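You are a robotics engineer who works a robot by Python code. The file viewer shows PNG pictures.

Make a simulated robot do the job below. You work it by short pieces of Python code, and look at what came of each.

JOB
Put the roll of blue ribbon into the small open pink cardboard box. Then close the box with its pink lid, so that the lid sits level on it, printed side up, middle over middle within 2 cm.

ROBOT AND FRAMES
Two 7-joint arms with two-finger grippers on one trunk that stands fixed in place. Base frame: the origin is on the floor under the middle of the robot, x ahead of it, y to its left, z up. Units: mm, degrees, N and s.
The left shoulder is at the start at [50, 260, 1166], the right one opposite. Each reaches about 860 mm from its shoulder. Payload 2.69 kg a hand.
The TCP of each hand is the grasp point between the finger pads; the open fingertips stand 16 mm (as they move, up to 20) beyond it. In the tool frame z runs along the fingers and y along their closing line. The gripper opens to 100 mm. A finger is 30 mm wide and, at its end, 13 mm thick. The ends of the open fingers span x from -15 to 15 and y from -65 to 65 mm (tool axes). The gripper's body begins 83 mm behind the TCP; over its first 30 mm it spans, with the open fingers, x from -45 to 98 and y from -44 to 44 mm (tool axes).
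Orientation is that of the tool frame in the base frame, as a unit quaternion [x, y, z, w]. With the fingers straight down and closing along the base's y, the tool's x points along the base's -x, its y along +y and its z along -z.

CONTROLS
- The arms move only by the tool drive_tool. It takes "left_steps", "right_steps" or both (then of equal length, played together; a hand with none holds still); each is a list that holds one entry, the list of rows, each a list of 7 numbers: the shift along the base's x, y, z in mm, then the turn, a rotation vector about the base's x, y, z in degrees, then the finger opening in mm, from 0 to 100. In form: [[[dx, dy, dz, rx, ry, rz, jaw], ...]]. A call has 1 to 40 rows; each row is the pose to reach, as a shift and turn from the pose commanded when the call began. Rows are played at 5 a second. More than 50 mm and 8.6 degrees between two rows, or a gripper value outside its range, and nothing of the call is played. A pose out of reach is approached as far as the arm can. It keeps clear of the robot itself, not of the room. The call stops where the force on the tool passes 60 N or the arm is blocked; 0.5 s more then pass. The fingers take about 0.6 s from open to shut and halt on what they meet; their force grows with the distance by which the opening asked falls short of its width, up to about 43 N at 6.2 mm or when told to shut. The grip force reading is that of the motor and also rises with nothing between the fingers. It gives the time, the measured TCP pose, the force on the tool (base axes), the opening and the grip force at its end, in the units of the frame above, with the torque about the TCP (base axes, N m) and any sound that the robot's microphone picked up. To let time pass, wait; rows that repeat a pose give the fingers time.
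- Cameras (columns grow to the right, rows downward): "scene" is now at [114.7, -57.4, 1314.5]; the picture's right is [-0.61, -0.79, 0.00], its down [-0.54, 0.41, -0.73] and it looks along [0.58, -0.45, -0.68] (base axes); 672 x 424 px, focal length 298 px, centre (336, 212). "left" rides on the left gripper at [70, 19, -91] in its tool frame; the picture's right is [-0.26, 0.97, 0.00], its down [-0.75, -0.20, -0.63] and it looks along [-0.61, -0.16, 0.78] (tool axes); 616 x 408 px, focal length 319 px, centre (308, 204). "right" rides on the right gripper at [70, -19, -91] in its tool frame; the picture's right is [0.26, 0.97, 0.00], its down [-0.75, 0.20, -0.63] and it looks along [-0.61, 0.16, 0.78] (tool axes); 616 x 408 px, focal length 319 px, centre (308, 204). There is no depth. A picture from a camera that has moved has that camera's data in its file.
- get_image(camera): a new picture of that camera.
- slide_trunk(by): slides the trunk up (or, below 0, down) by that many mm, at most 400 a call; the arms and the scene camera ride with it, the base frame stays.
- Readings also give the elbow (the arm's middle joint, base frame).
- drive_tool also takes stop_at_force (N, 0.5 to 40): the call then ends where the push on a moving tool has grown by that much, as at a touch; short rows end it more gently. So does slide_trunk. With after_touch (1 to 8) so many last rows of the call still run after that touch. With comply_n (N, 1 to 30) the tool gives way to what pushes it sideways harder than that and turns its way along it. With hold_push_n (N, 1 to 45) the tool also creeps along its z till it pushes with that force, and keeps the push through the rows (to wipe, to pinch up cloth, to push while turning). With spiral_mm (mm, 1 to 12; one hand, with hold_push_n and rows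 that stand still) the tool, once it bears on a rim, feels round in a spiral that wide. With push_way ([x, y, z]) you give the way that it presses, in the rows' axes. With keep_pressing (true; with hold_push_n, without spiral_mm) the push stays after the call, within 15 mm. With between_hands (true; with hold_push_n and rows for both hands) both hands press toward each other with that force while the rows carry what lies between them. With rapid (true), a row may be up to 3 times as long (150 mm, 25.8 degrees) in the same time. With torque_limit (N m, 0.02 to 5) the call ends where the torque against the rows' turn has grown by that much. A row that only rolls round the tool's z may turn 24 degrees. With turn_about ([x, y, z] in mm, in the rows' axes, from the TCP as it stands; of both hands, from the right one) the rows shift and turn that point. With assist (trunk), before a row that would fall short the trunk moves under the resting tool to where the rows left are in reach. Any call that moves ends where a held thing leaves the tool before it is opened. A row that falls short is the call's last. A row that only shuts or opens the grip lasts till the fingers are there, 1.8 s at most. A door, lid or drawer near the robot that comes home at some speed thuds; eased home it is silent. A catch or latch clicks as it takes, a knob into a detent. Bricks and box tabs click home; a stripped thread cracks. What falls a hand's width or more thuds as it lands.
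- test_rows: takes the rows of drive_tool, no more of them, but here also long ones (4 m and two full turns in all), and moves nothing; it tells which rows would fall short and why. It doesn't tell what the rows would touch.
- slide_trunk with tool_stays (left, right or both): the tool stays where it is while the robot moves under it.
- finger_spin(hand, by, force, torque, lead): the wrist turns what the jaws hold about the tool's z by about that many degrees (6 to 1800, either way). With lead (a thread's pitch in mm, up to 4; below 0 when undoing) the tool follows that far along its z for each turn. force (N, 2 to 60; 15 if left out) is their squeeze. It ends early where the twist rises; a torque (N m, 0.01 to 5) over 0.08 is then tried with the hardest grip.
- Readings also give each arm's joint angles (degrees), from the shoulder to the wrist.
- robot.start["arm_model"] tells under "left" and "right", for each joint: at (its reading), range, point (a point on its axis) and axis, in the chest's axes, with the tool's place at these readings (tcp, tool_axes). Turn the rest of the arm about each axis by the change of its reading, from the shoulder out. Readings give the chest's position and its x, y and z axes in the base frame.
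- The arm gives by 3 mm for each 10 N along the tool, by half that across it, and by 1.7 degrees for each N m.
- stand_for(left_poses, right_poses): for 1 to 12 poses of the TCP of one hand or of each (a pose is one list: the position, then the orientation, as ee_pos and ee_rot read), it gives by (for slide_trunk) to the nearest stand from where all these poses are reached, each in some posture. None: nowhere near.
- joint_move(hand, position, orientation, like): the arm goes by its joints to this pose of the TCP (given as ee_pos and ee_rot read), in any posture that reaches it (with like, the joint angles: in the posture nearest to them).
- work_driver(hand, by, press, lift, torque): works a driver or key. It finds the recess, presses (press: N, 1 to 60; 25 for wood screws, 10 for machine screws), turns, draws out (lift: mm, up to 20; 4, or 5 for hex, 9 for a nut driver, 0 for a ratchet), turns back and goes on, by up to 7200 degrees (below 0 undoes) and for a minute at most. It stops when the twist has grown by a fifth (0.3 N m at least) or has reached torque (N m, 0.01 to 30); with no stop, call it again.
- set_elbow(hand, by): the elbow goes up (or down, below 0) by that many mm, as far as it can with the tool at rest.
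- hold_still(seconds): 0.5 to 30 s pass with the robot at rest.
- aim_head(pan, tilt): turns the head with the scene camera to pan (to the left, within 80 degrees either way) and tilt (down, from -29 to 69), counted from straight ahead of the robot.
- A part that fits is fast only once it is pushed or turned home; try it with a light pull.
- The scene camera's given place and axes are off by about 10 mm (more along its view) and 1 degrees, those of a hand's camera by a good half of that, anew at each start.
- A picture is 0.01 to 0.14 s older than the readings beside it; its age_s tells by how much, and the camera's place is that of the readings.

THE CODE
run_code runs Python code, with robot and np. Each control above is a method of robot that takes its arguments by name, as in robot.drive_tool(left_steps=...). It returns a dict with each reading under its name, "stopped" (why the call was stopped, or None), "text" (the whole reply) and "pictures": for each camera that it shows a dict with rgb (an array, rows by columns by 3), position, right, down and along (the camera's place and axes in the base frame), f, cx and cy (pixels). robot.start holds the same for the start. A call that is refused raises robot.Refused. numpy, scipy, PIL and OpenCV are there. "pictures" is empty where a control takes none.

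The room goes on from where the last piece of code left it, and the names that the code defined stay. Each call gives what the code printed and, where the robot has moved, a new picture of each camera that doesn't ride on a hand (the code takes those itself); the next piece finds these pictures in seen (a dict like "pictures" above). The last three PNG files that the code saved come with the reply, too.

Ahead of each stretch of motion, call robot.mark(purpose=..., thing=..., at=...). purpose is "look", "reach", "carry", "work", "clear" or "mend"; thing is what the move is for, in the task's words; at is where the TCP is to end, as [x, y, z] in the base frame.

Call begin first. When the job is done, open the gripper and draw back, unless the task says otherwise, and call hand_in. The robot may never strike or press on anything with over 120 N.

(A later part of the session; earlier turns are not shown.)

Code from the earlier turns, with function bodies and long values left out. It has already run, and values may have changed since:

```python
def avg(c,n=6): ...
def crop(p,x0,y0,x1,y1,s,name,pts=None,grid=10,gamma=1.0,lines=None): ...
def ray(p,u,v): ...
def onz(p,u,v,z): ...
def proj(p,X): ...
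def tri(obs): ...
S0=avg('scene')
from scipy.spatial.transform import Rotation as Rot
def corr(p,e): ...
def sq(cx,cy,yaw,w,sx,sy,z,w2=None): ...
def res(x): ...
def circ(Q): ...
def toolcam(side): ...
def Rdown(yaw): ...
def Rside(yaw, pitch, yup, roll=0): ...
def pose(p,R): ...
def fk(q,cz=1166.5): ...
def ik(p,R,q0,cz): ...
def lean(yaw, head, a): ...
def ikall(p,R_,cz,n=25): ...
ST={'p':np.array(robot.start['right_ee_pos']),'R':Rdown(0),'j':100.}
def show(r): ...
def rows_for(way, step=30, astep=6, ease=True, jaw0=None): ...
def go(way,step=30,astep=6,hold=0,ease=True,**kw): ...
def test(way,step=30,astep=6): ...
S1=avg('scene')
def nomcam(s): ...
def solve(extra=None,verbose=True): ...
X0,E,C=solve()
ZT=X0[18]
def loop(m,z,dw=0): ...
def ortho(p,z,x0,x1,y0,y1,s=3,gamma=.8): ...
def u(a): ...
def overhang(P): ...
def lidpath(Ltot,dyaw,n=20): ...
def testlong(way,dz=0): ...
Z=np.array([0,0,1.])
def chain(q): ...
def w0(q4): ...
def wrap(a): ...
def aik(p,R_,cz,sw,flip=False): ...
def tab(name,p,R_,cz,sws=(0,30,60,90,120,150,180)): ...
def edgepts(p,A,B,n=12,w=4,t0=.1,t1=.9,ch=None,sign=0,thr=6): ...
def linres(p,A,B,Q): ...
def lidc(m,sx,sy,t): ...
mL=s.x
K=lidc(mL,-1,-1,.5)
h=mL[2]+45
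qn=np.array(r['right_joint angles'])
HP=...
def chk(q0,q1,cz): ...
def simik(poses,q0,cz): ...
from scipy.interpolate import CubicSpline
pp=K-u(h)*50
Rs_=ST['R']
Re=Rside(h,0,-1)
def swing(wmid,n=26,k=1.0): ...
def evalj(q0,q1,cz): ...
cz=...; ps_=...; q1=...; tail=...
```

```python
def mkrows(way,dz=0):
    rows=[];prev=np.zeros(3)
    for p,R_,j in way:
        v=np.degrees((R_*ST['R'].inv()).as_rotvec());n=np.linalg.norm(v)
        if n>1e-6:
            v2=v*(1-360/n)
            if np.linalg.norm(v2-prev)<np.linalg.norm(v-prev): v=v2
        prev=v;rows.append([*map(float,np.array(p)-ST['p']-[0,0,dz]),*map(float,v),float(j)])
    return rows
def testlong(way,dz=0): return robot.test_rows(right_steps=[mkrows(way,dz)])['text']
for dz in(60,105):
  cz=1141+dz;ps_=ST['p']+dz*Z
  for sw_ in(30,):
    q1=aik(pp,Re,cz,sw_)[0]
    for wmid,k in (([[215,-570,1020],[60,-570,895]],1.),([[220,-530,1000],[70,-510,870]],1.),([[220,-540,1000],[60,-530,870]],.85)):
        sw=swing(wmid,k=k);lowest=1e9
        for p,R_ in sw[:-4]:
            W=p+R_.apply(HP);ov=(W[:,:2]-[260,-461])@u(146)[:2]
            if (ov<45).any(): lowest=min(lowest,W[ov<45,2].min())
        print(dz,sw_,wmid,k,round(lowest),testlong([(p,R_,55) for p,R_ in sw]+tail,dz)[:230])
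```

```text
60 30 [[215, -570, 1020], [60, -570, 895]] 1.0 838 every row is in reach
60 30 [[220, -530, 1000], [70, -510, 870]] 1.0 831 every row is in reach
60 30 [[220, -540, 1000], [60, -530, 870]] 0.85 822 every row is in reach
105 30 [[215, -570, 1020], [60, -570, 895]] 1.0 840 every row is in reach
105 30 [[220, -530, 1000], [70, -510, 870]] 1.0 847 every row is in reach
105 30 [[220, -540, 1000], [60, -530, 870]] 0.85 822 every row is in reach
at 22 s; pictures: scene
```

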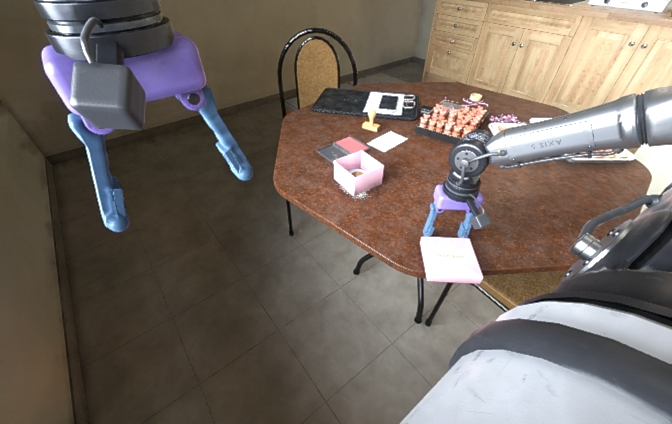

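```python
def clear_of(sw,skip=4):
    lowest=1e9
    for p,R_ in sw[:-skip]:
        W=p+R_.apply(HP);ov=(W[:,:2]-[260,-461])@u(146)[:2]
        if (ov<45).any(): lowest=min(lowest,W[ov<45,2].min())
    return round(lowest)
for dz in(55,100):
  cz=1141+dz;ps_=ST['p']+dz*Z;Re=Rside(h,0,1)
  tail=[(K-u(h)*5,Re,50),(K-u(h)*5+35*Z,Re,20),(K+u(h)*10+75*Z,Re,20),([320,-530,900],Rside(15,5,1),20),([450,-570,920],Rside(30,10,1),20),([563,-581,910+dz-55],Rside(41,14,1),20),([563,-581,870+dz-55],Rside(41,14,1),20)]
  for sw_ in(-20,0,20):
    q1=aik(pp,Re,cz,sw_,True)[0];print(q1)
    for wmid,k in (([[190,-530,1030],[10,-515,915]],1.),([[190,-560,1030],[10,-550,915]],1.),([[190,-530,1030],[10,-515,915]],0.)):
        sw=swing(wmid,k=k,n=22);o=simik(sw,qn,cz)
        print('  ',dz,sw_,wmid,k,clear_of(sw),o[-1][0].round(),round(o[-1][1]),testlong([(p,R_,55) for p,R_ in sw]+tail,dz)[:200])
```

```text
[ -30.09   74.52  -70.21   90.4  -100.91  -98.43 -105.62]
   55 -20 [[190, -530, 1030], [10, -515, 915]] 1.0 768 [  -2.   75. -105.   90.  -94. -106. -107.] 0 every row is in reach
   55 -20 [[190, -560, 1030], [10, -550, 915]] 1.0 752 [ 109.  147. -147.  120.  -52.    8. -172.] 180 right hand would fall short: row 12, 13, 14, 15, 16, 17, 18, 19, 20, 21, 22, 23, 24, 25, 26, 27, 28, 29 (row 12: joint 2, 7 at its end (1 is at the shoulder); short by 7.0 mm and 2.0 degrees; another 
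   55 -20 [[190, -530, 1030], [10, -515, 915]] 0.0 767 [  23.   70. -138.   90.  -85. -115. -106.] 0 every row is in reach
[ -60.61   64.98  -27.03   90.4  -114.75  -84.75 -101.23]
   55 0 [[190, -530, 1030], [10, -515, 915]] 1.0 778 [ 109.  147. -147.  120.  -52.    8. -172.] 180 right hand would fall short: row 12, 13, 14, 15, 16, 17, 18, 19, 20, 21, 22, 23, 24, 25, 26, 27, 28, 29 (row 12: joint 2, 7 at its end (1 is at the shoulder); short by 6.0 mm and 2.0 degrees; another 
   55 0 [[190, -560, 1030], [10, -550, 915]] 1.0 753 [ 109.  147. -147.  120.  -52.    8. -172.] 180 right hand would fall short: row 12, 13, 14, 15, 16, 17, 18, 19, 20, 21, 22, 23, 24, 25, 26, 27, 28, 29 (row 12: joint 2, 7 at its end (1 is at the shoulder); short by 10.0 mm and 3.0 degrees; another
   55 0 [[190, -530, 1030], [10, -515, 915]] 0.0 767 [  23.   70. -138.   90.  -85. -115. -106.] 0 every row is in reach
[ -68.18   51.58   -6.18   90.4  -130.26  -72.62  -93.37]
   55 20 [[190, -530, 1030], [10, -515, 915]] 1.0 776 [ 109.  147. -147.  120.  -52.    8. -172.] 180 right hand would fall short: row 12, 13, 14, 15, 16, 17, 18, 19, 20, 21, 22, 23, 24, 25, 26, 27, 28, 29 (row 12: joint 2, 7 at its end (1 is at the shoulder); short by 8.0 mm and 2.0 degrees; another 
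   55 20 [[190, -560, 1030], [10, -550, 915]] 1.0 757 [ 109.  147. -147.  120.  -52.    8. -172.] 180 right hand would fall short: row 12, 13, 14, 15, 16, 17, 18, 19, 20, 21, 22, 23, 24, 25, 26, 27, 28, 29 (row 12: joint 2, 7 at its end (1 is at the shoulder); short by 12.0 mm and 3.0 degrees; another
   55 20 [[190, -530, 1030], [10, -515, 915]] 0.0 767 [  23.   70. -138.   90.  -85. -115. -106.] 0 every row is in reach
[ -21.52   67.25  -77.71   79.76  -99.84  -98.28 -102.61]
   100 -20 [[190, -530, 1030], [10, -515, 915]] 1.0 752 [  16.   63. -132.   80.  -80. -115. -103.] 0 every row is in reach
   100 -20 [[190, -560, 1030], [10, -550, 915]] 1.0 752 [  -5.   67. -101.   80.  -92. -105. -103.] 0 right hand would fall short: row 12, 13, 14, 15, 16, 17, 18, 19, 20, 21, 22, 23, 24, 25, 26, 27, 28, 29 (row 12: joint 2, 7 at its end (1 is at the shoulder); short by 10.0 mm and 3.0 degrees; another
   100 -20 [[190, -530, 1030], [10, -515, 915]] 0.0 767 [  16.   63. -132.   80.  -80. -115. -103.] 0 every row is in reach
[ -46.16   60.58  -39.91   79.76 -114.95  -85.9   -98.74]
   100 0 [[190, -530, 1030], [10, -515, 915]] 1.0 766 [  16.   63. -132.   80.  -80. -115. -103.] 0 every row is in reach
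   100 0 [[190, -560, 1030], [10, -550, 915]] 1.0 754 [  -5.   67. -101.   80.  -92. -105. -103.] 0 right hand would fall short: row 12, 13, 14, 15, 16, 17, 18, 19, 20, 21, 22, 23, 24, 25, 26, 27, 28, 29 (row 12: joint 2, 7 at its end (1 is at the shoulder); short by 15.0 mm and 4.0 degrees; another
   100 0 [[190, -530, 1030], [10, -515, 915]] 0.0 767 [  16.   63. -132.   80.  -80. -115. -103.] 0 every row is in reach
[ -56.43   49.41  -15.89   79.76 -131.41  -75.03  -91.55]
   100 20 [[190, -530, 1030], [10, -515, 915]] 1.0 759 [  16.   63. -132.   80.  -80. -115. -103.] 0 every row is in reach
   100 20 [[190, -560, 1030], [10, -550, 915]] 1.0 759 [ 112.  147. -147.  113.  -51.   16. -172.] 191 right hand would fall short: row 12, 13, 14, 15, 16, 17, 18, 19, 20, 21, 22, 23, 24, 25, 26, 27, 28, 29 (row 12: joint 2, 7 at its end (1 is at the shoulder); short by 19.0 mm and 5.0 degrees; another
   100 20 [[190, -530, 1030], [10, -515, 915]] 0.0 767 [  16.   63. -132.   80.  -80. -115. -103.] 0 every row is in reach
at 22 s; pictures: scene
```

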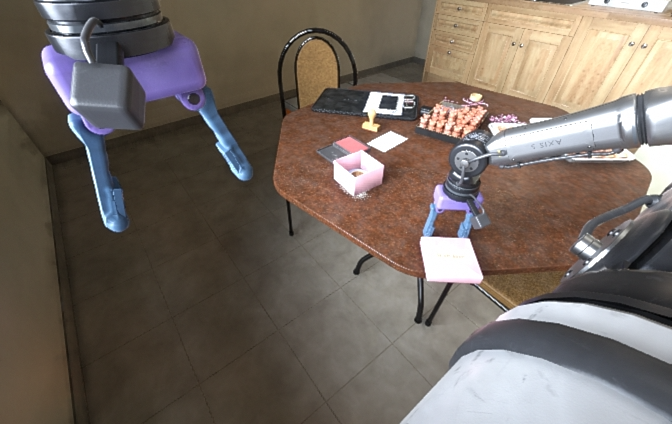

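```python
def swing2(dz,yo,n=20):
    ps=ST['p']+dz*Z;f=CubicSpline([0,.38,.74,1],np.array([ps,[275,-510+yo,ps[2]+5],[168,-495+yo,858],pp]),bc_type='natural')
    rv=(Re*ST['R'].inv()).as_rotvec();out=[]
    for t in np.arange(1,n+1)/n:
        t=t-.35*np.sin(2*np.pi*t)/(2*np.pi);out.append((f(t),Rot.from_rotvec(rv*t)*ST['R']))
    return out
dz=60;cz=1201
for yo in(-15,0,10,20,30,40,55):
    sw=swing2(dz,yo,39);o=simik(sw,qn,cz)
    print(yo,clear_of(sw,7),o[-1][0].round(),round(max(e for q,e in o)),'j5',round(min(q[4] for q,e in o)),round(max(q[4] for q,e in o)),[testlong([(p,R_,55) for p,R_ in [(ST['p']+dz*Z,ST['R'])]+swing2(dz,yo,n)],dz)[:45] for n in(18,39)])
```

```text
-15 782 [ 109.  147. -147.  119.  -51.    9. -172.] 181 j5 -89 -49 ['right hand would fall short: row 11, 12, 13, ', 'right hand would fall short: row 23, 24, 25, ']
0 805 [ 109.  147. -147.  119.  -51.    9. -172.] 181 j5 -90 -51 ['right hand would fall short: row 11, 12, 13, ', 'right hand would fall short: row 23, 24, 25, ']
10 815 [ 109.  147. -147.  119.  -51.    9. -172.] 181 j5 -90 -51 ['right hand would fall short: row 12, 13, 14, ', 'right hand would fall short: row 23, 24, 25, ']
20 819 [  22.   69. -137.   89.  -84. -115. -106.] 0 j5 -108 -84 ['every row is in reach', 'every row is in reach']
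30 822 [  22.   69. -137.   89.  -84. -115. -106.] 0 j5 -129 -84 ['every row is in reach', 'every row is in reach']
40 824 [  98.  147. -147.  104. -164.  -47.  -60.] 103 j5 -164 -88 ['every row is in reach', 'every row is in reach']
55 825 [  98.  147. -147.  104. -164.  -47.  -60.] 103 j5 -164 -89 ['every row is in reach', 'every row is in reach']
at 22 s; pictures: scene
```

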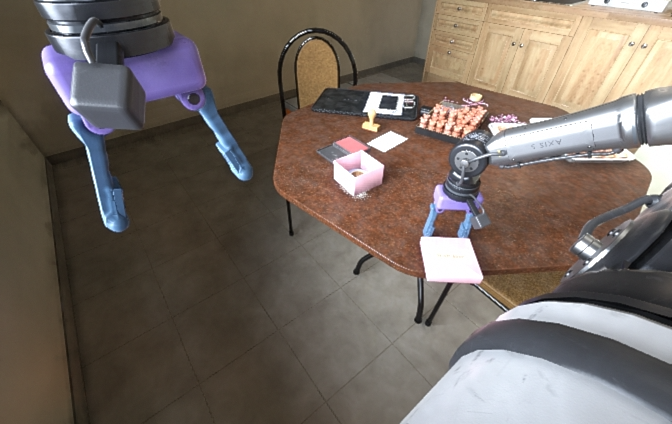

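```python
for cz in(1201,1231):
  for P_,hh,pit in (([150,-499,830],3,0),([150,-499,860],3,10),([140,-499,791],3,0),([160,-499,870],3,20)):
    for sw_ in(-20,-10,0,10):
        q1=aik(P_,Rside(hh,pit,1),cz,sw_,True)[0];print(cz,P_,pit,sw_,q1.round(),evalj(qn,q1,cz))
q1=aik([150,-499,830],Rside(3,0,1),1211,-8,True)[0];chk(qn,q1,1211)
```

```text
1201 [150, -499, 830] 0 -20 [ -46.   79.  -55.   97. -102.  -99. -107.] (np.float64(124.0), np.float64(83.0), 698)
1201 [150, -499, 830] 0 -10 [ -67.   73.  -28.   97. -109.  -91. -105.] (np.float64(135.0), np.float64(85.0), 696)
1201 [150, -499, 830] 0 0 [ -74.   66.  -14.   97. -115.  -84. -102.] (np.float64(144.0), np.float64(87.0), 693)
1201 [150, -499, 830] 0 10 [ -77.   59.   -5.   97. -122.  -78.  -98.] (np.float64(152.0), np.float64(88.0), 692)
1201 [150, -499, 860] 10 -20 [-118.   83.   15.  110. -100.  -90. -108.] (np.float64(147.0), np.float64(110.0), 704)
1201 [150, -499, 860] 10 -10 [-108.   75.   11.  110. -106.  -82. -106.] (np.float64(154.0), np.float64(112.0), 702)
1201 [150, -499, 860] 10 0 [-103.   67.   12.  110. -112.  -74. -104.] (np.float64(162.0), np.float64(114.0), 700)
1201 [150, -499, 860] 10 10 [ -99.   59.   15.  110. -119.  -67. -100.] (np.float64(169.0), np.float64(115.0), 699)
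1201 [140, -499, 791] 0 -20 [ -36.   72.  -64.   88. -103.  -98. -105.] (np.float64(129.0), np.float64(65.0), 676)
1201 [140, -499, 791] 0 -10 [ -53.   68.  -41.   88. -110.  -91. -103.] (np.float64(135.0), np.float64(65.0), 676)
1201 [140, -499, 791] 0 0 [ -62.   62.  -26.   88. -117.  -85. -100.] (np.float64(143.0), np.float64(66.0), 676)
1201 [140, -499, 791] 0 10 [ -66.   56.  -14.   88. -125.  -79.  -96.] (np.float64(149.0), np.float64(65.0), 676)
1201 [160, -499, 870] 20 -20 [-174.   79.   69.  118.  -94.  -82. -109.] (np.float64(168.0), np.float64(116.0), 702)
1201 [160, -499, 870] 20 -10 [-142.   74.   44.  118. -100.  -74. -107.] (np.float64(169.0), np.float64(115.0), 704)
1201 [160, -499, 870] 20 0 [-126.   68.   34.  118. -105.  -65. -105.] (np.float64(173.0), np.float64(115.0), 704)
1201 [160, -499, 870] 20 10 [-116.   61.   30.  118. -112.  -57. -102.] (np.float64(178.0), np.float64(115.0), 704)
1231 [150, -499, 830] 0 -20 [ -33.   75.  -67.   91. -101.  -98. -106.] (np.float64(126.0), np.float64(67.0), 714)
1231 [150, -499, 830] 0 -10 [ -53.   71.  -42.   91. -108.  -91. -104.] (np.float64(132.0), np.float64(67.0), 713)
1231 [150, -499, 830] 0 0 [ -63.   65.  -25.   91. -115.  -85. -101.] (np.float64(140.0), np.float64(68.0), 712)
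1231 [150, -499, 830] 0 10 [ -68.   58.  -14.   91. -123.  -78.  -98.] (np.float64(148.0), np.float64(69.0), 712)
1231 [150, -499, 860] 10 -20 [ -75.   83.  -27.  104.  -99.  -90. -108.] (np.float64(129.0), np.float64(83.0), 729)
1231 [150, -499, 860] 10 -10 [ -88.   76.   -8.  104. -106.  -82. -106.] (np.float64(142.0), np.float64(88.0), 724)
1231 [150, -499, 860] 10 0 [ -90.   68.   -0.  104. -112.  -74. -104.] (np.float64(151.0), np.float64(91.0), 722)
1231 [150, -499, 860] 10 10 [ -89.   60.    5.  104. -119.  -67. -100.] (np.float64(160.0), np.float64(92.0), 720)
1231 [140, -499, 791] 0 -20 [ -29.   68.  -70.   81. -102.  -98. -103.] (np.float64(132.0), np.float64(52.0), 689)
1231 [140, -499, 791] 0 -10 [ -43.   65.  -50.   81. -110.  -92. -101.] (np.float64(136.0), np.float64(50.0), 691)
1231 [140, -499, 791] 0 0 [ -52.   60.  -34.   81. -117.  -86.  -98.] (np.float64(142.0), np.float64(49.0), 691)
1231 [140, -499, 791] 0 10 [ -58.   54.  -22.   81. -125.  -80.  -95.] (np.float64(148.0), np.float64(48.0), 693)
1231 [160, -499, 870] 20 -20 [-161.   84.   58.  113.  -94.  -82. -109.] (np.float64(154.0), np.float64(96.0), 728)
1231 [160, -499, 870] 20 -10 [-125.   78.   27.  113.  -99.  -73. -108.] (np.float64(153.0), np.float64(95.0), 730)
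1231 [160, -499, 870] 20 0 [-112.   70.   21.  113. -105.  -65. -106.] (np.float64(159.0), np.float64(96.0), 728)
1231 [160, -499, 870] 20 10 [-105.   63.   20.  113. -112.  -57. -103.] (np.float64(166.0), np.float64(97.0), 727)
0.0 [ 325. -540.  874.] [-0.  0. -1.] elbow [  60. -588. 1252.] lowest over table/lid 854.0 nearest low None
0.1 [ 342. -523.  835.] [ 0.15  0.07 -0.99] elbow [  65. -589. 1235.] lowest over table/lid 807.0 nearest low -112.0
0.2 [ 352. -506.  802.] [ 0.29  0.14 -0.95] elbow [  67. -590. 1217.] lowest over table/lid 768.0 nearest low -128.0
0.3 [ 354. -492.  777.] [ 0.43  0.2  -0.88] elbow [  64. -590. 1200.] lowest over table/lid 737.0 nearest low -123.0
0.4 [ 348. -480.  760.] [ 0.56  0.25 -0.79] elbow [  57. -589. 1184.] lowest over table/lid 715.0 nearest low -114.0
0.5 [ 335. -473.  752.] [ 0.68  0.27 -0.68] elbow [  46. -588. 1169.] lowest over table/lid 704.0 nearest low -100.0
0.6 [ 313. -471.  751.] [ 0.79  0.26 -0.56] elbow [  32. -586. 1157.] lowest over table/lid 701.0 nearest low -82.0
0.7 [ 283. -473.  759.] [ 0.87  0.24 -0.42] elbow [  15. -583. 1148.] lowest over table/lid 709.0 nearest low -58.0
0.8 [ 246. -479.  775.] [ 0.94  0.19 -0.29] elbow [  -4. -579. 1143.] lowest over table/lid 725.0 nearest low -29.0
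0.9 [ 201. -488.  799.] [ 0.98  0.12 -0.14] elbow [ -24. -575. 1142.] lowest over table/lid 751.0 nearest low 12.0
1.0 [ 150. -499.  830.] [1.   0.05 0.  ] elbow [ -46. -570. 1145.] lowest over table/lid 785.0 nearest low 45.0
at 22 s; pictures: none, as the robot has not moved
```

```python
def play(way,**kw):
    r=robot.drive_tool(right_steps=[mkrows(way)],**kw);show(r)
    if r['stopped']: ST.update(p=np.array(r['right_ee_pos']),R=Rot.from_quat(r['right_ee_rot']),j=way[-1][2])
    else: ST.update(p=np.array(way[-1][0],float),R=way[-1][1],j=way[-1][2])
    return r
robot.mark(purpose='reach',thing='pink lid',at=list(map(float,K-u(h)*5)))
r=robot.slide_trunk(by=60);show(r)
ST['p']=(np.array(r['right_ee_pos'])+ST['p']+60*Z)/2
R9=avg('right');S9=avg('scene')
sw=swing2(0,29,20);way=[(p,R_,64-14*min(1,(i+1)/10)) for i,(p,R_) in enumerate(sw)]
t=testlong(way);print(t,clear_of(sw,4))
o=simik(sw,np.array(r['right_joint angles']),1201);print([q.round() for q,e in o[6:11]])
if 'every row' in t:
    r=play(way[:10])
    t=testlong(way[10:]);print(t)
    if 'every row' in t and r['right_joint angles'][5]<0 and not r['stopped']:
        r=play(way[10:])
R10=avg('right');S10=avg('scene');crop(R10,0,0,616,408,2,'a.png',grid=50);crop(S10,380,220,560,350,7,'b.png',lines=[proj(corr(S10,E['S']),loop(mL,ZT+20.3))])
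```

```text
{'stopped': None, 'time_s': 23.3, 'right_ee_pos': [326.0, -540.7, 864.1], 'right_ee_rot': [0.358, 0.934, 0.0, -0.003], 'right_wrist_force': [0.0, -0.3, 0.3], 'right_torque': [0.01, 0.02, -0.01], 'right_finger_gap': 63.3, 'right_finger_force': 0.0, 'right_joint angles': [6.4, 99.4, -38.3, 107.9, -90.2, 57.1, -123.9], 'right_elbow': [59.8, -583.8, 1240.8], 'chest position': [0.3, -0.2, 1200.8]} []
every row is in reach 824
[array([  17.,  113.,  -70.,  124., -101.,    8., -105.]), array([  38.,  114.,  -91.,  126., -114.,    5.,  -97.]), array([  55.,  118., -109.,  128., -118.,    2.,  -99.]), array([  62.,  122., -120.,  129., -119.,   -6., -103.]), array([  64.,  125., -129.,  128., -121.,  -17., -105.])]
{'stopped': None, 'time_s': 25.9, 'right_ee_pos': [236.8, -468.1, 872.7], 'right_ee_rot': [0.462, 0.796, 0.283, 0.27], 'right_wrist_force': [0.3, -0.6, -0.3], 'right_torque': [0.0, -0.03, 0.03], 'right_finger_gap': 50.7, 'right_finger_force': 0.1, 'right_joint angles': [65.2, 123.1, -122.2, 129.2, -129.9, -4.7, -93.1], 'right_elbow': [-106.4, -546.0, 1261.1], 'chest position': [0.5, -0.0, 1201.6]} []
every row is in reach
{'stopped': None, 'time_s': 28.5, 'right_ee_pos': [151.8, -497.9, 790.2], 'right_ee_rot': [0.485, 0.514, 0.515, 0.485], 'right_wrist_force': [0.0, -0.2, 0.4], 'right_torque': [-0.01, 0.0, 0.02], 'right_finger_gap': 50.7, 'right_finger_force': 0.0, 'right_joint angles': [20.2, 69.8, -134.5, 88.8, -85.4, -114.2, -105.9], 'right_elbow': [81.1, -567.2, 1079.4], 'chest position': [0.4, -0.0, 1202.1]} []
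at 28 s; pictures: scene, a.png, b.png
```

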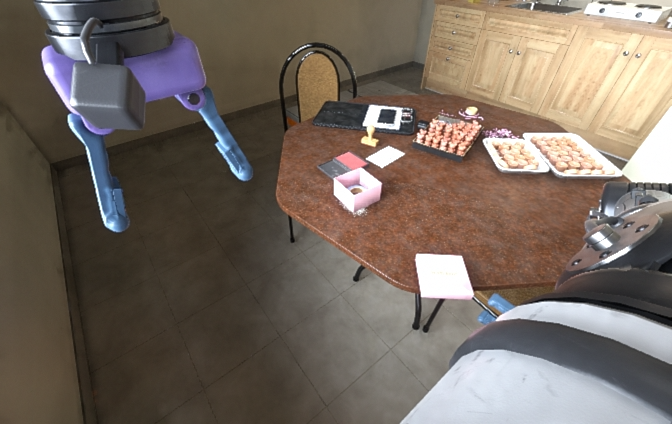

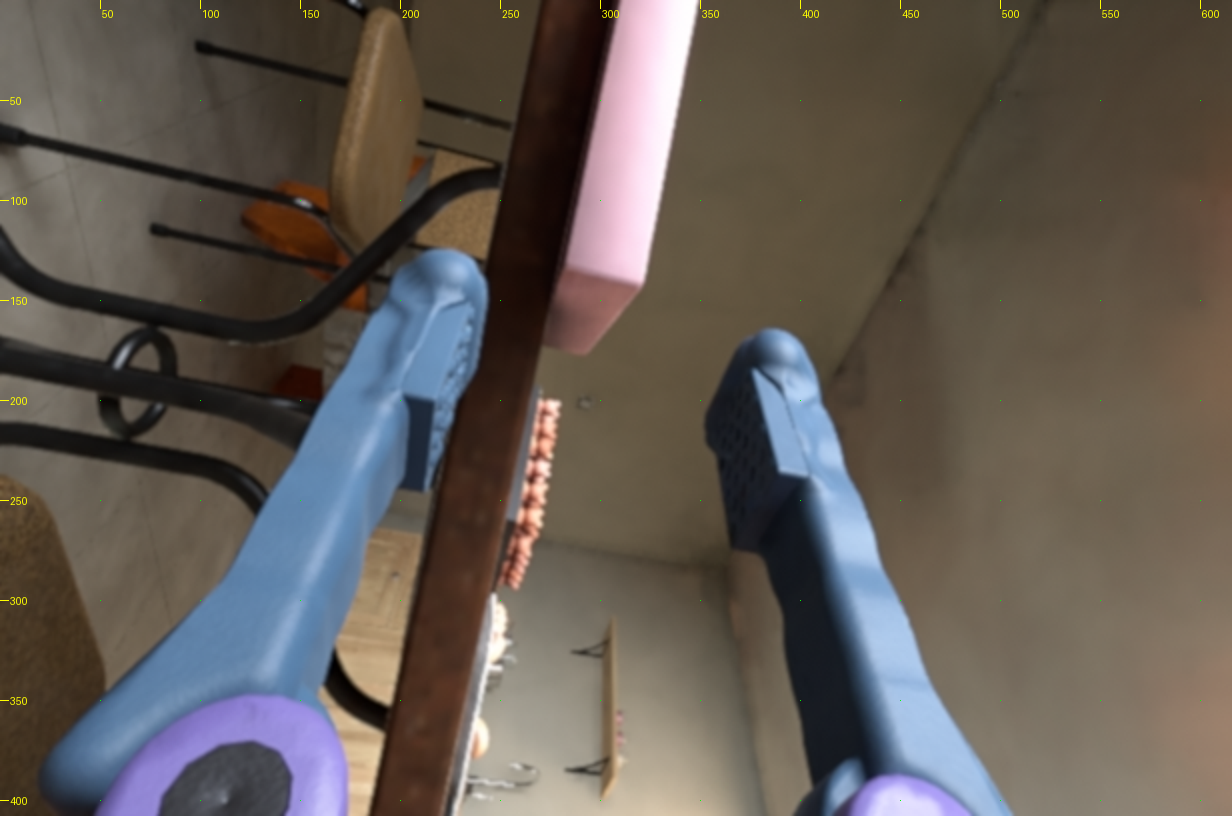

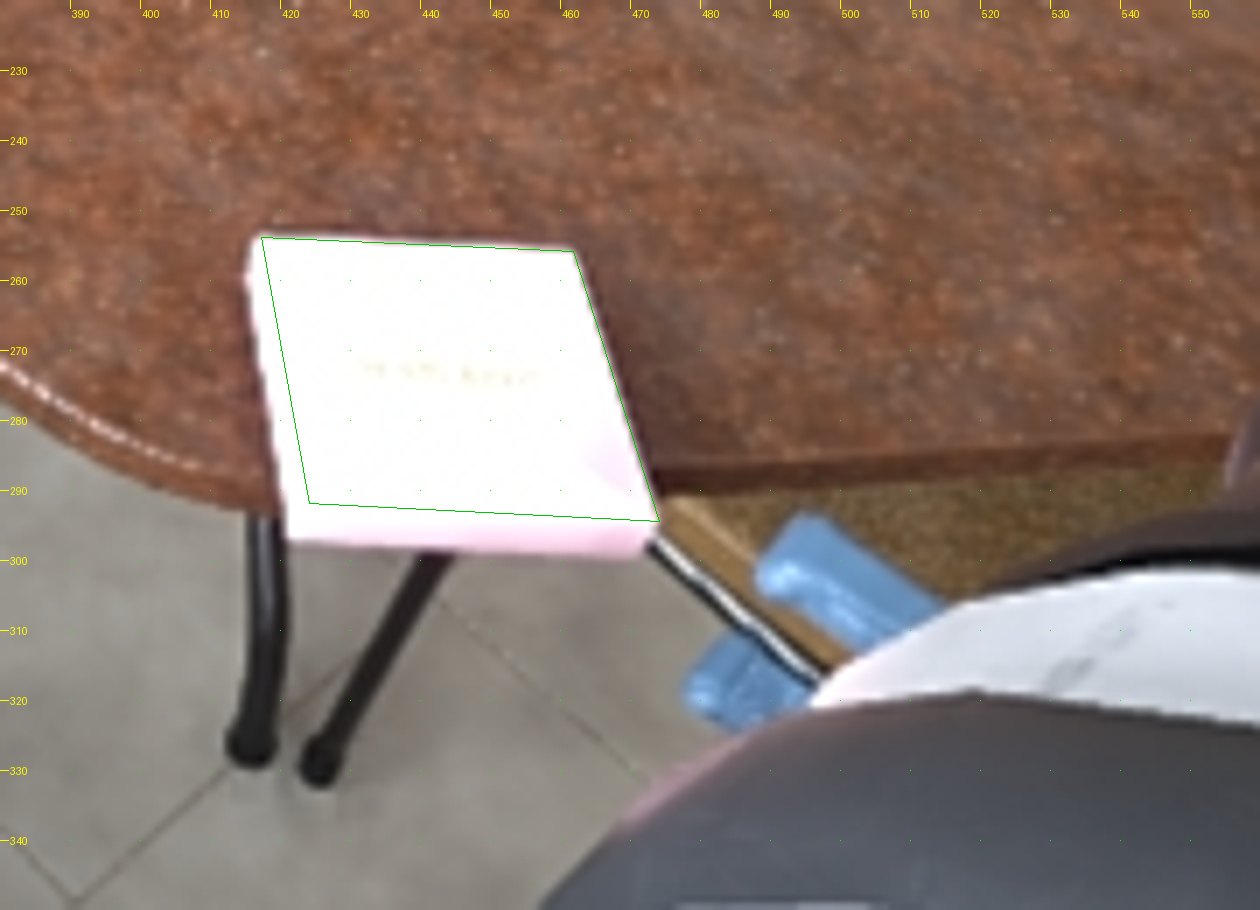

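```python
Rc=corr(R10,E['R']);Sc=corr(S10,E['S'])
mL=np.array([277.4,-491.5,-41.9,105.8])
def wire(m,z0,z1): return [loop(m,z0),loop(m,z1)]+[[a,b_] for a,b_ in zip(loop(m,z0)[:4],loop(m,z1)[:4])]
crop(R10,250,70,360,200,9,'a.png',gamma=.6,lines=[proj(Rc,w) for w in wire(mL,ZT,ZT+20.3)])
crop(R10,250,70,360,200,9,'b.png',gamma=.5)
print(Rc['position'])
# table edge as seen from below: intersect with the vertical plane of the edge
for q in [(307,0),(289,90),(262,190),(240,300),(223,400),(270,0),(248,100),(205,310),(186,400)]:
    d=ray(Rc,*q);t=-overhang(Rc['position'])/(d[:2]@u(146)[:2]);print(q,Rc['position']+d*t)
```

```text
[  53.65 -430.13  774.88]
(307, 0) [ 272.09 -443.07  779.02]
(289, 90) [ 242.63 -486.76  779.7 ]
(262, 190) [ 208.96 -536.67  776.51]
(240, 300) [ 172.01 -591.44  777.33]
(223, 400) [ 138.03 -641.83  779.82]
(270, 0) [ 268.57 -448.3   758.62]
(248, 100) [ 236.17 -496.33  758.14]
(205, 310) [ 166.99 -598.9   758.87]
(186, 400) [ 136.7  -643.79  758.87]
at 28 s; pictures: a.png, b.png
```

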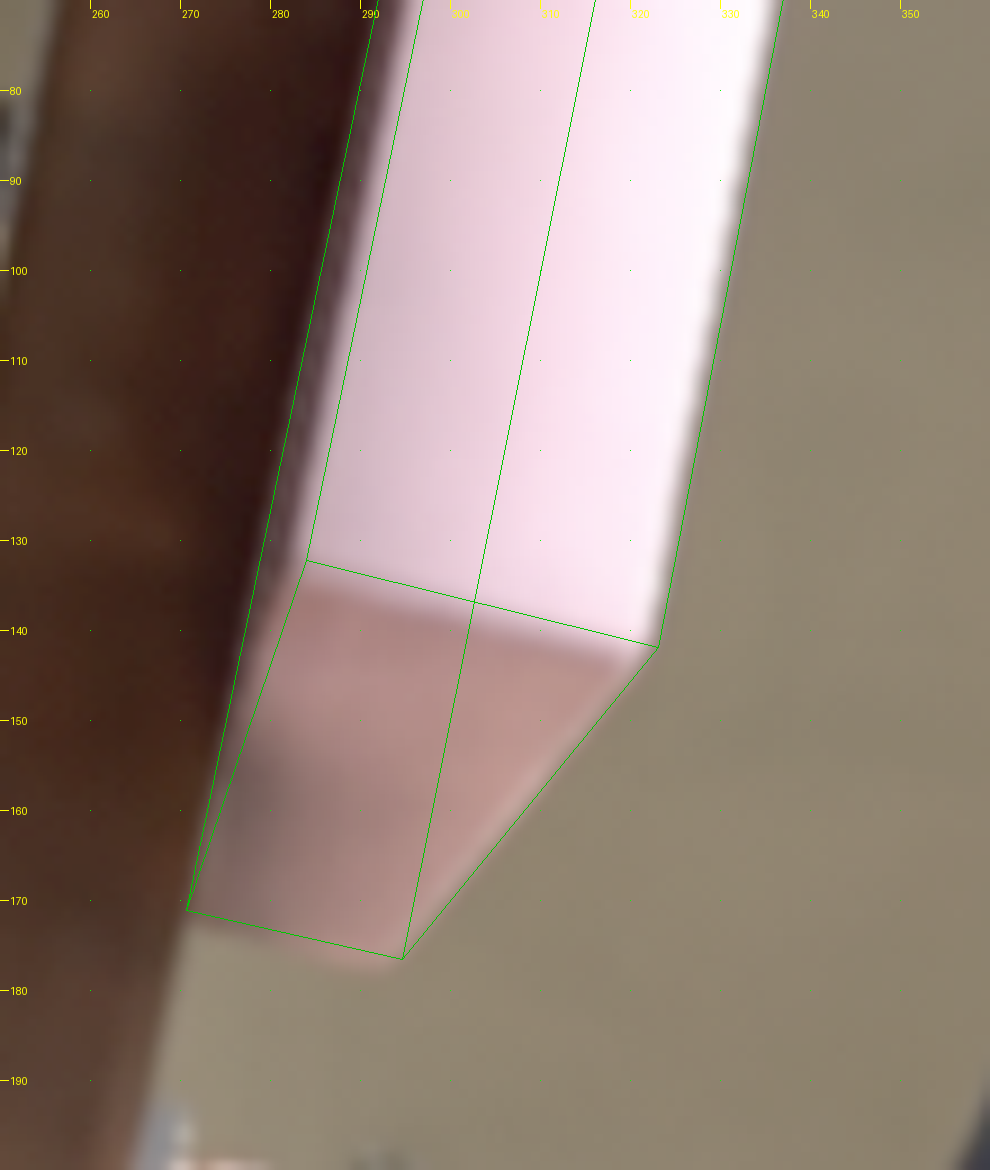

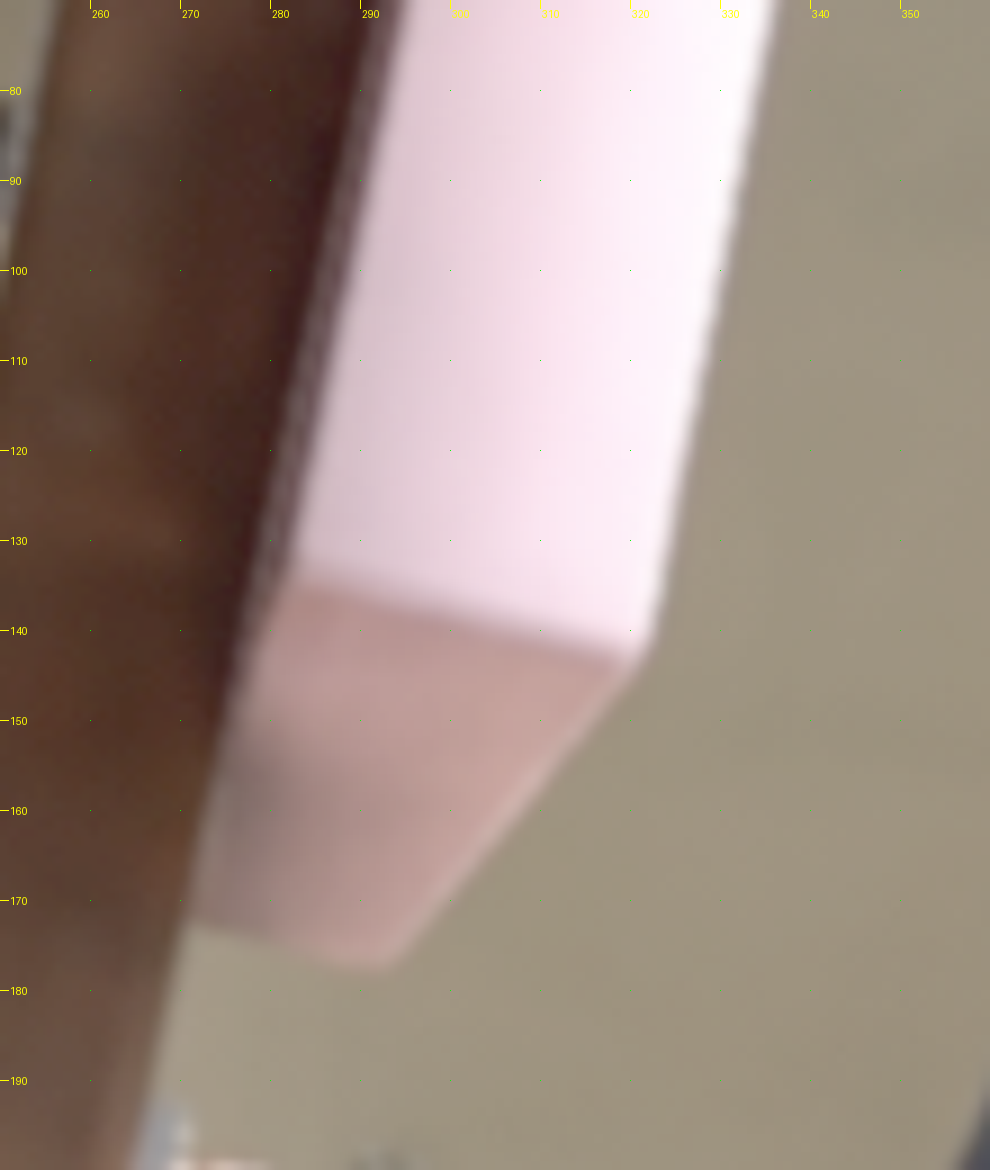

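```python
K=lidc(mL,-1,-1,0);K[2]=790.9;h=3.1
ST['p']=np.array([152.3,-498.0,790.4])
G=K-u(h)*4+u(h-90)*.5
robot.mark(purpose='reach',thing='pink lid',at=list(map(float,G)))
way=[(G,Re,36)]
if test(way,step=9):
    r=go(way,step=9)
    R11=avg('right');S11=avg('scene')
    if np.linalg.norm(np.array(r['right_ee_pos'])-G)<2.5:
        r=go([(G,Re,15.5)],ease=False,hold=2)
R12=avg('right');S12=avg('scene');crop(R12,150,0,450,300,4,'a.png',grid=20,lines=[proj(corr(R12,E['R']),w) for w in wire(mL,780.2,800.3)]);crop(S12,400,235,520,330,10,'b.png',lines=[proj(corr(S12,E['S']),loop(mL,800.3))])
```

```text
every row is in reach
{'stopped': None, 'time_s': 30.1, 'right_ee_pos': [198.6, -496.5, 791.5], 'right_ee_rot': [0.487, 0.513, 0.515, 0.485], 'right_wrist_force': [0.9, 0.0, 0.7], 'right_torque': [0.04, 0.01, 0.01], 'right_finger_gap': 37.4, 'right_finger_force': 0.2, 'right_joint angles': [14.9, 74.4, -117.8, 91.5, -89.6, -102.7, -106.2], 'right_elbow': [67.1, -573.8, 1094.3], 'chest position': [-0.6, -0.0, 1202.0]} []
{'stopped': None, 'time_s': 31.3, 'right_ee_pos': [198.5, -496.5, 791.6], 'right_ee_rot': [0.487, 0.513, 0.515, 0.485], 'right_wrist_force': [-0.2, -0.7, 0.2], 'right_torque': [-0.01, -0.02, -0.02], 'right_finger_gap': 20.0, 'right_finger_force': 20.8, 'right_joint angles': [15.0, 74.4, -117.9, 91.5, -89.6, -102.7, -106.2], 'right_elbow': [67.1, -573.8, 1094.3], 'chest position': [-0.6, -0.0, 1202.1]} []
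at 31 s; pictures: scene, a.png, b.png
```

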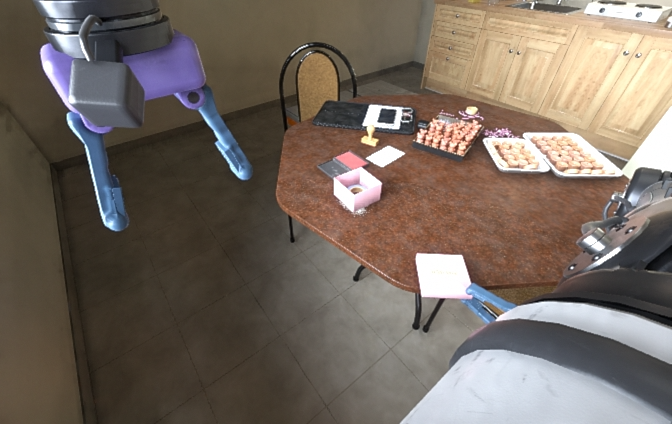

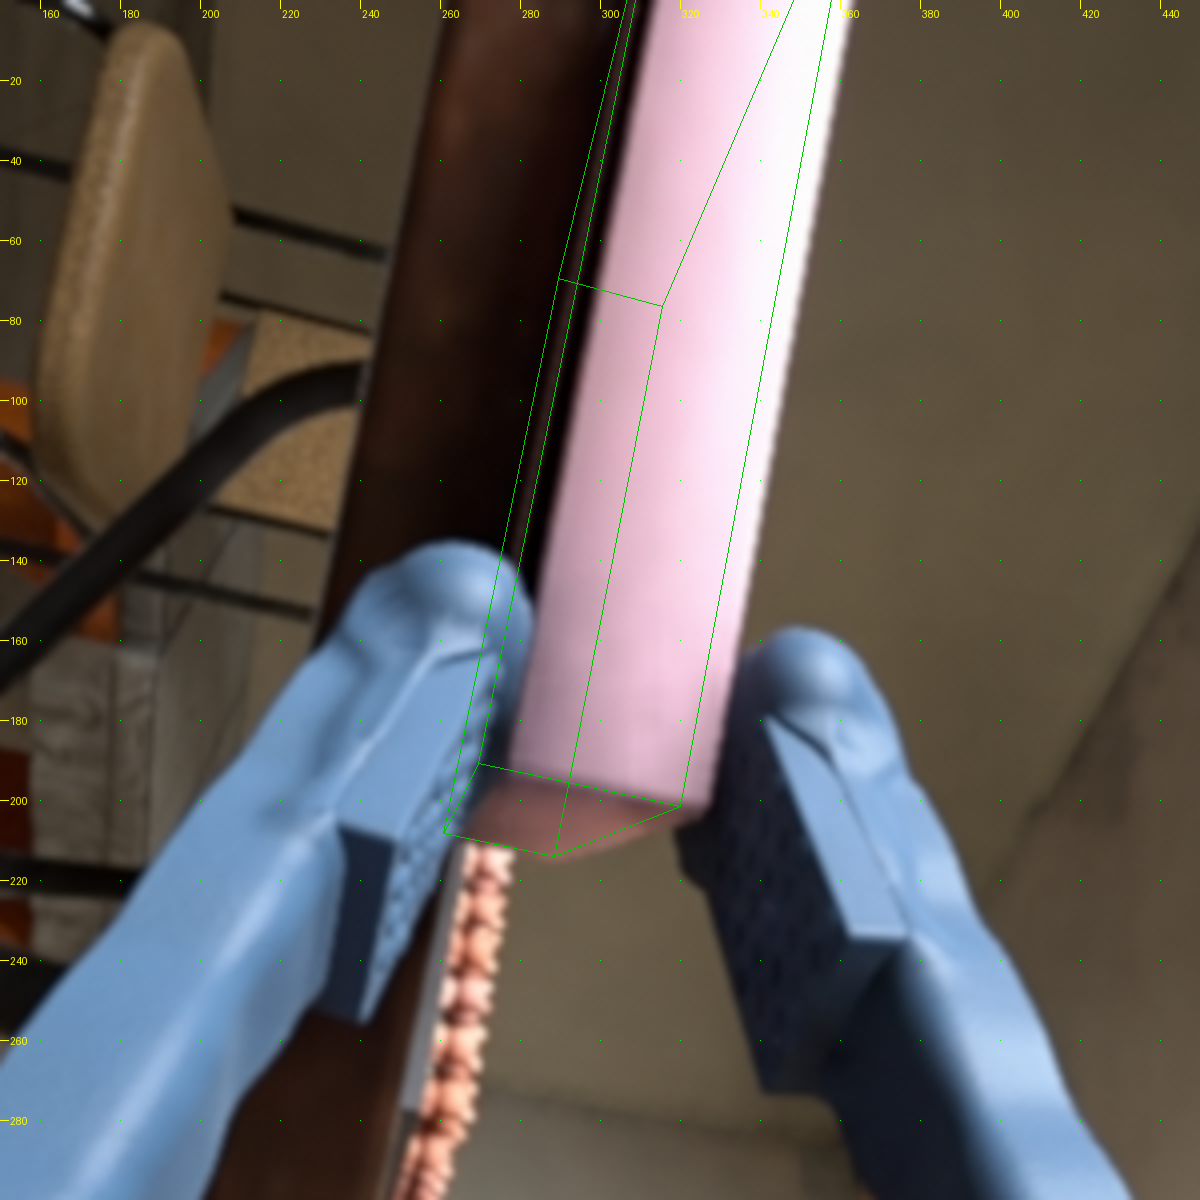

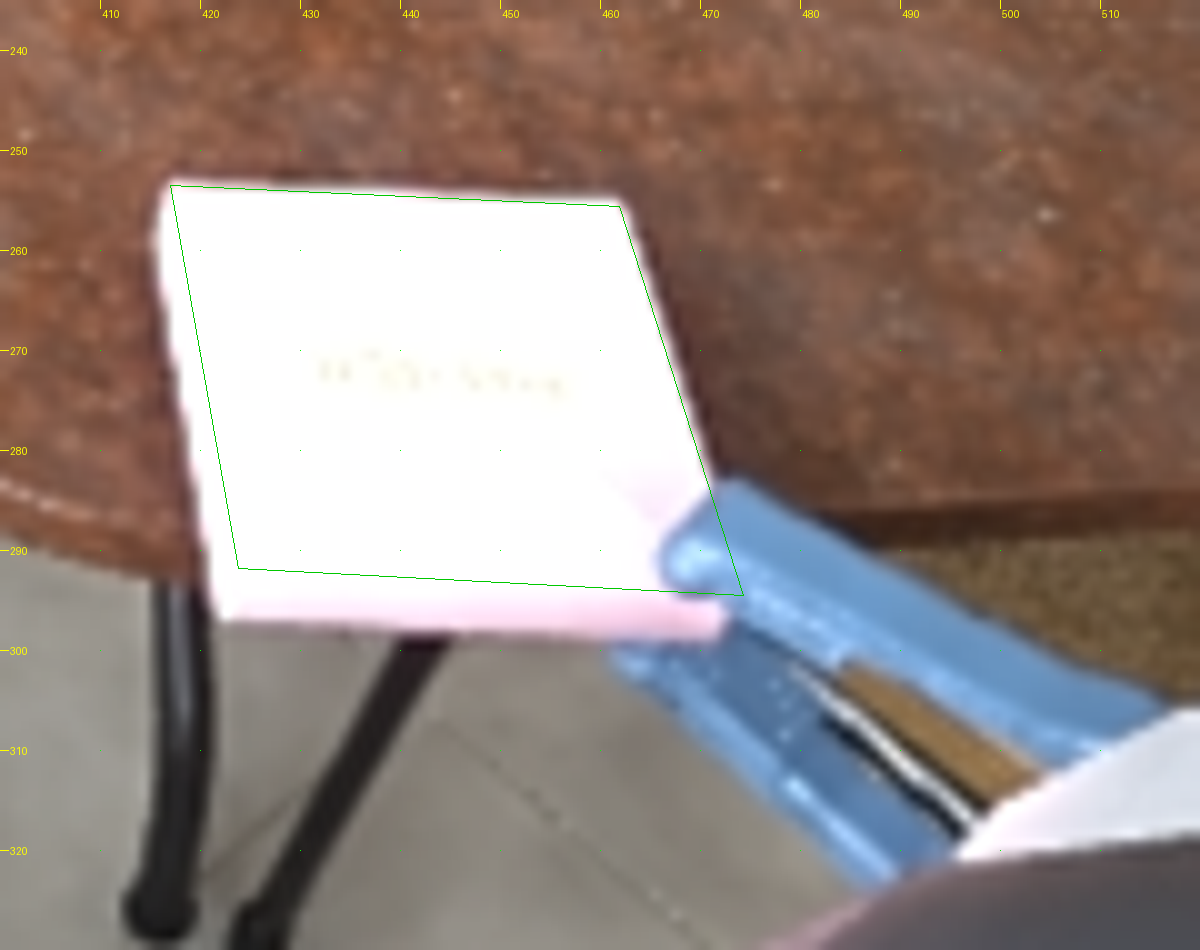

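```python
robot.mark(purpose='carry',thing='pink lid',at=[563,-581,872])
way=[(G+32*Z,Re,15.5),(G+u(h-15)*16+62*Z,Rside(h+1,1,1),15.5)]
if test(way,step=12):
    r=go(way,step=12)
R13=avg('right');S13=avg('scene');L13=avg('left');crop(R13,150,0,450,300,4,'a.png',grid=20);crop(S13,400,205,540,320,9,'b.png');crop(L13,0,0,200,300,4,'c.png')
print(robot.get_image(camera='right')['text'][:200])
```

```text
every row is in reach
{'stopped': None, 'time_s': 33.2, 'right_ee_pos': [214.1, -499.8, 854.1], 'right_ee_rot': [0.485, 0.521, 0.515, 0.478], 'right_wrist_force': [0.4, -0.3, -1.0], 'right_torque': [0.02, 0.02, -0.03], 'right_finger_gap': 20.0, 'right_finger_force': 20.9, 'right_joint angles': [18.2, 87.3, -115.8, 104.3, -94.9, -95.7, -107.3], 'right_elbow': [51.9, -590.0, 1167.0], 'chest position': [-0.6, -0.1, 1202.1]} []
taken
at 33 s; pictures: scene, a.png, b.png, c.png
```

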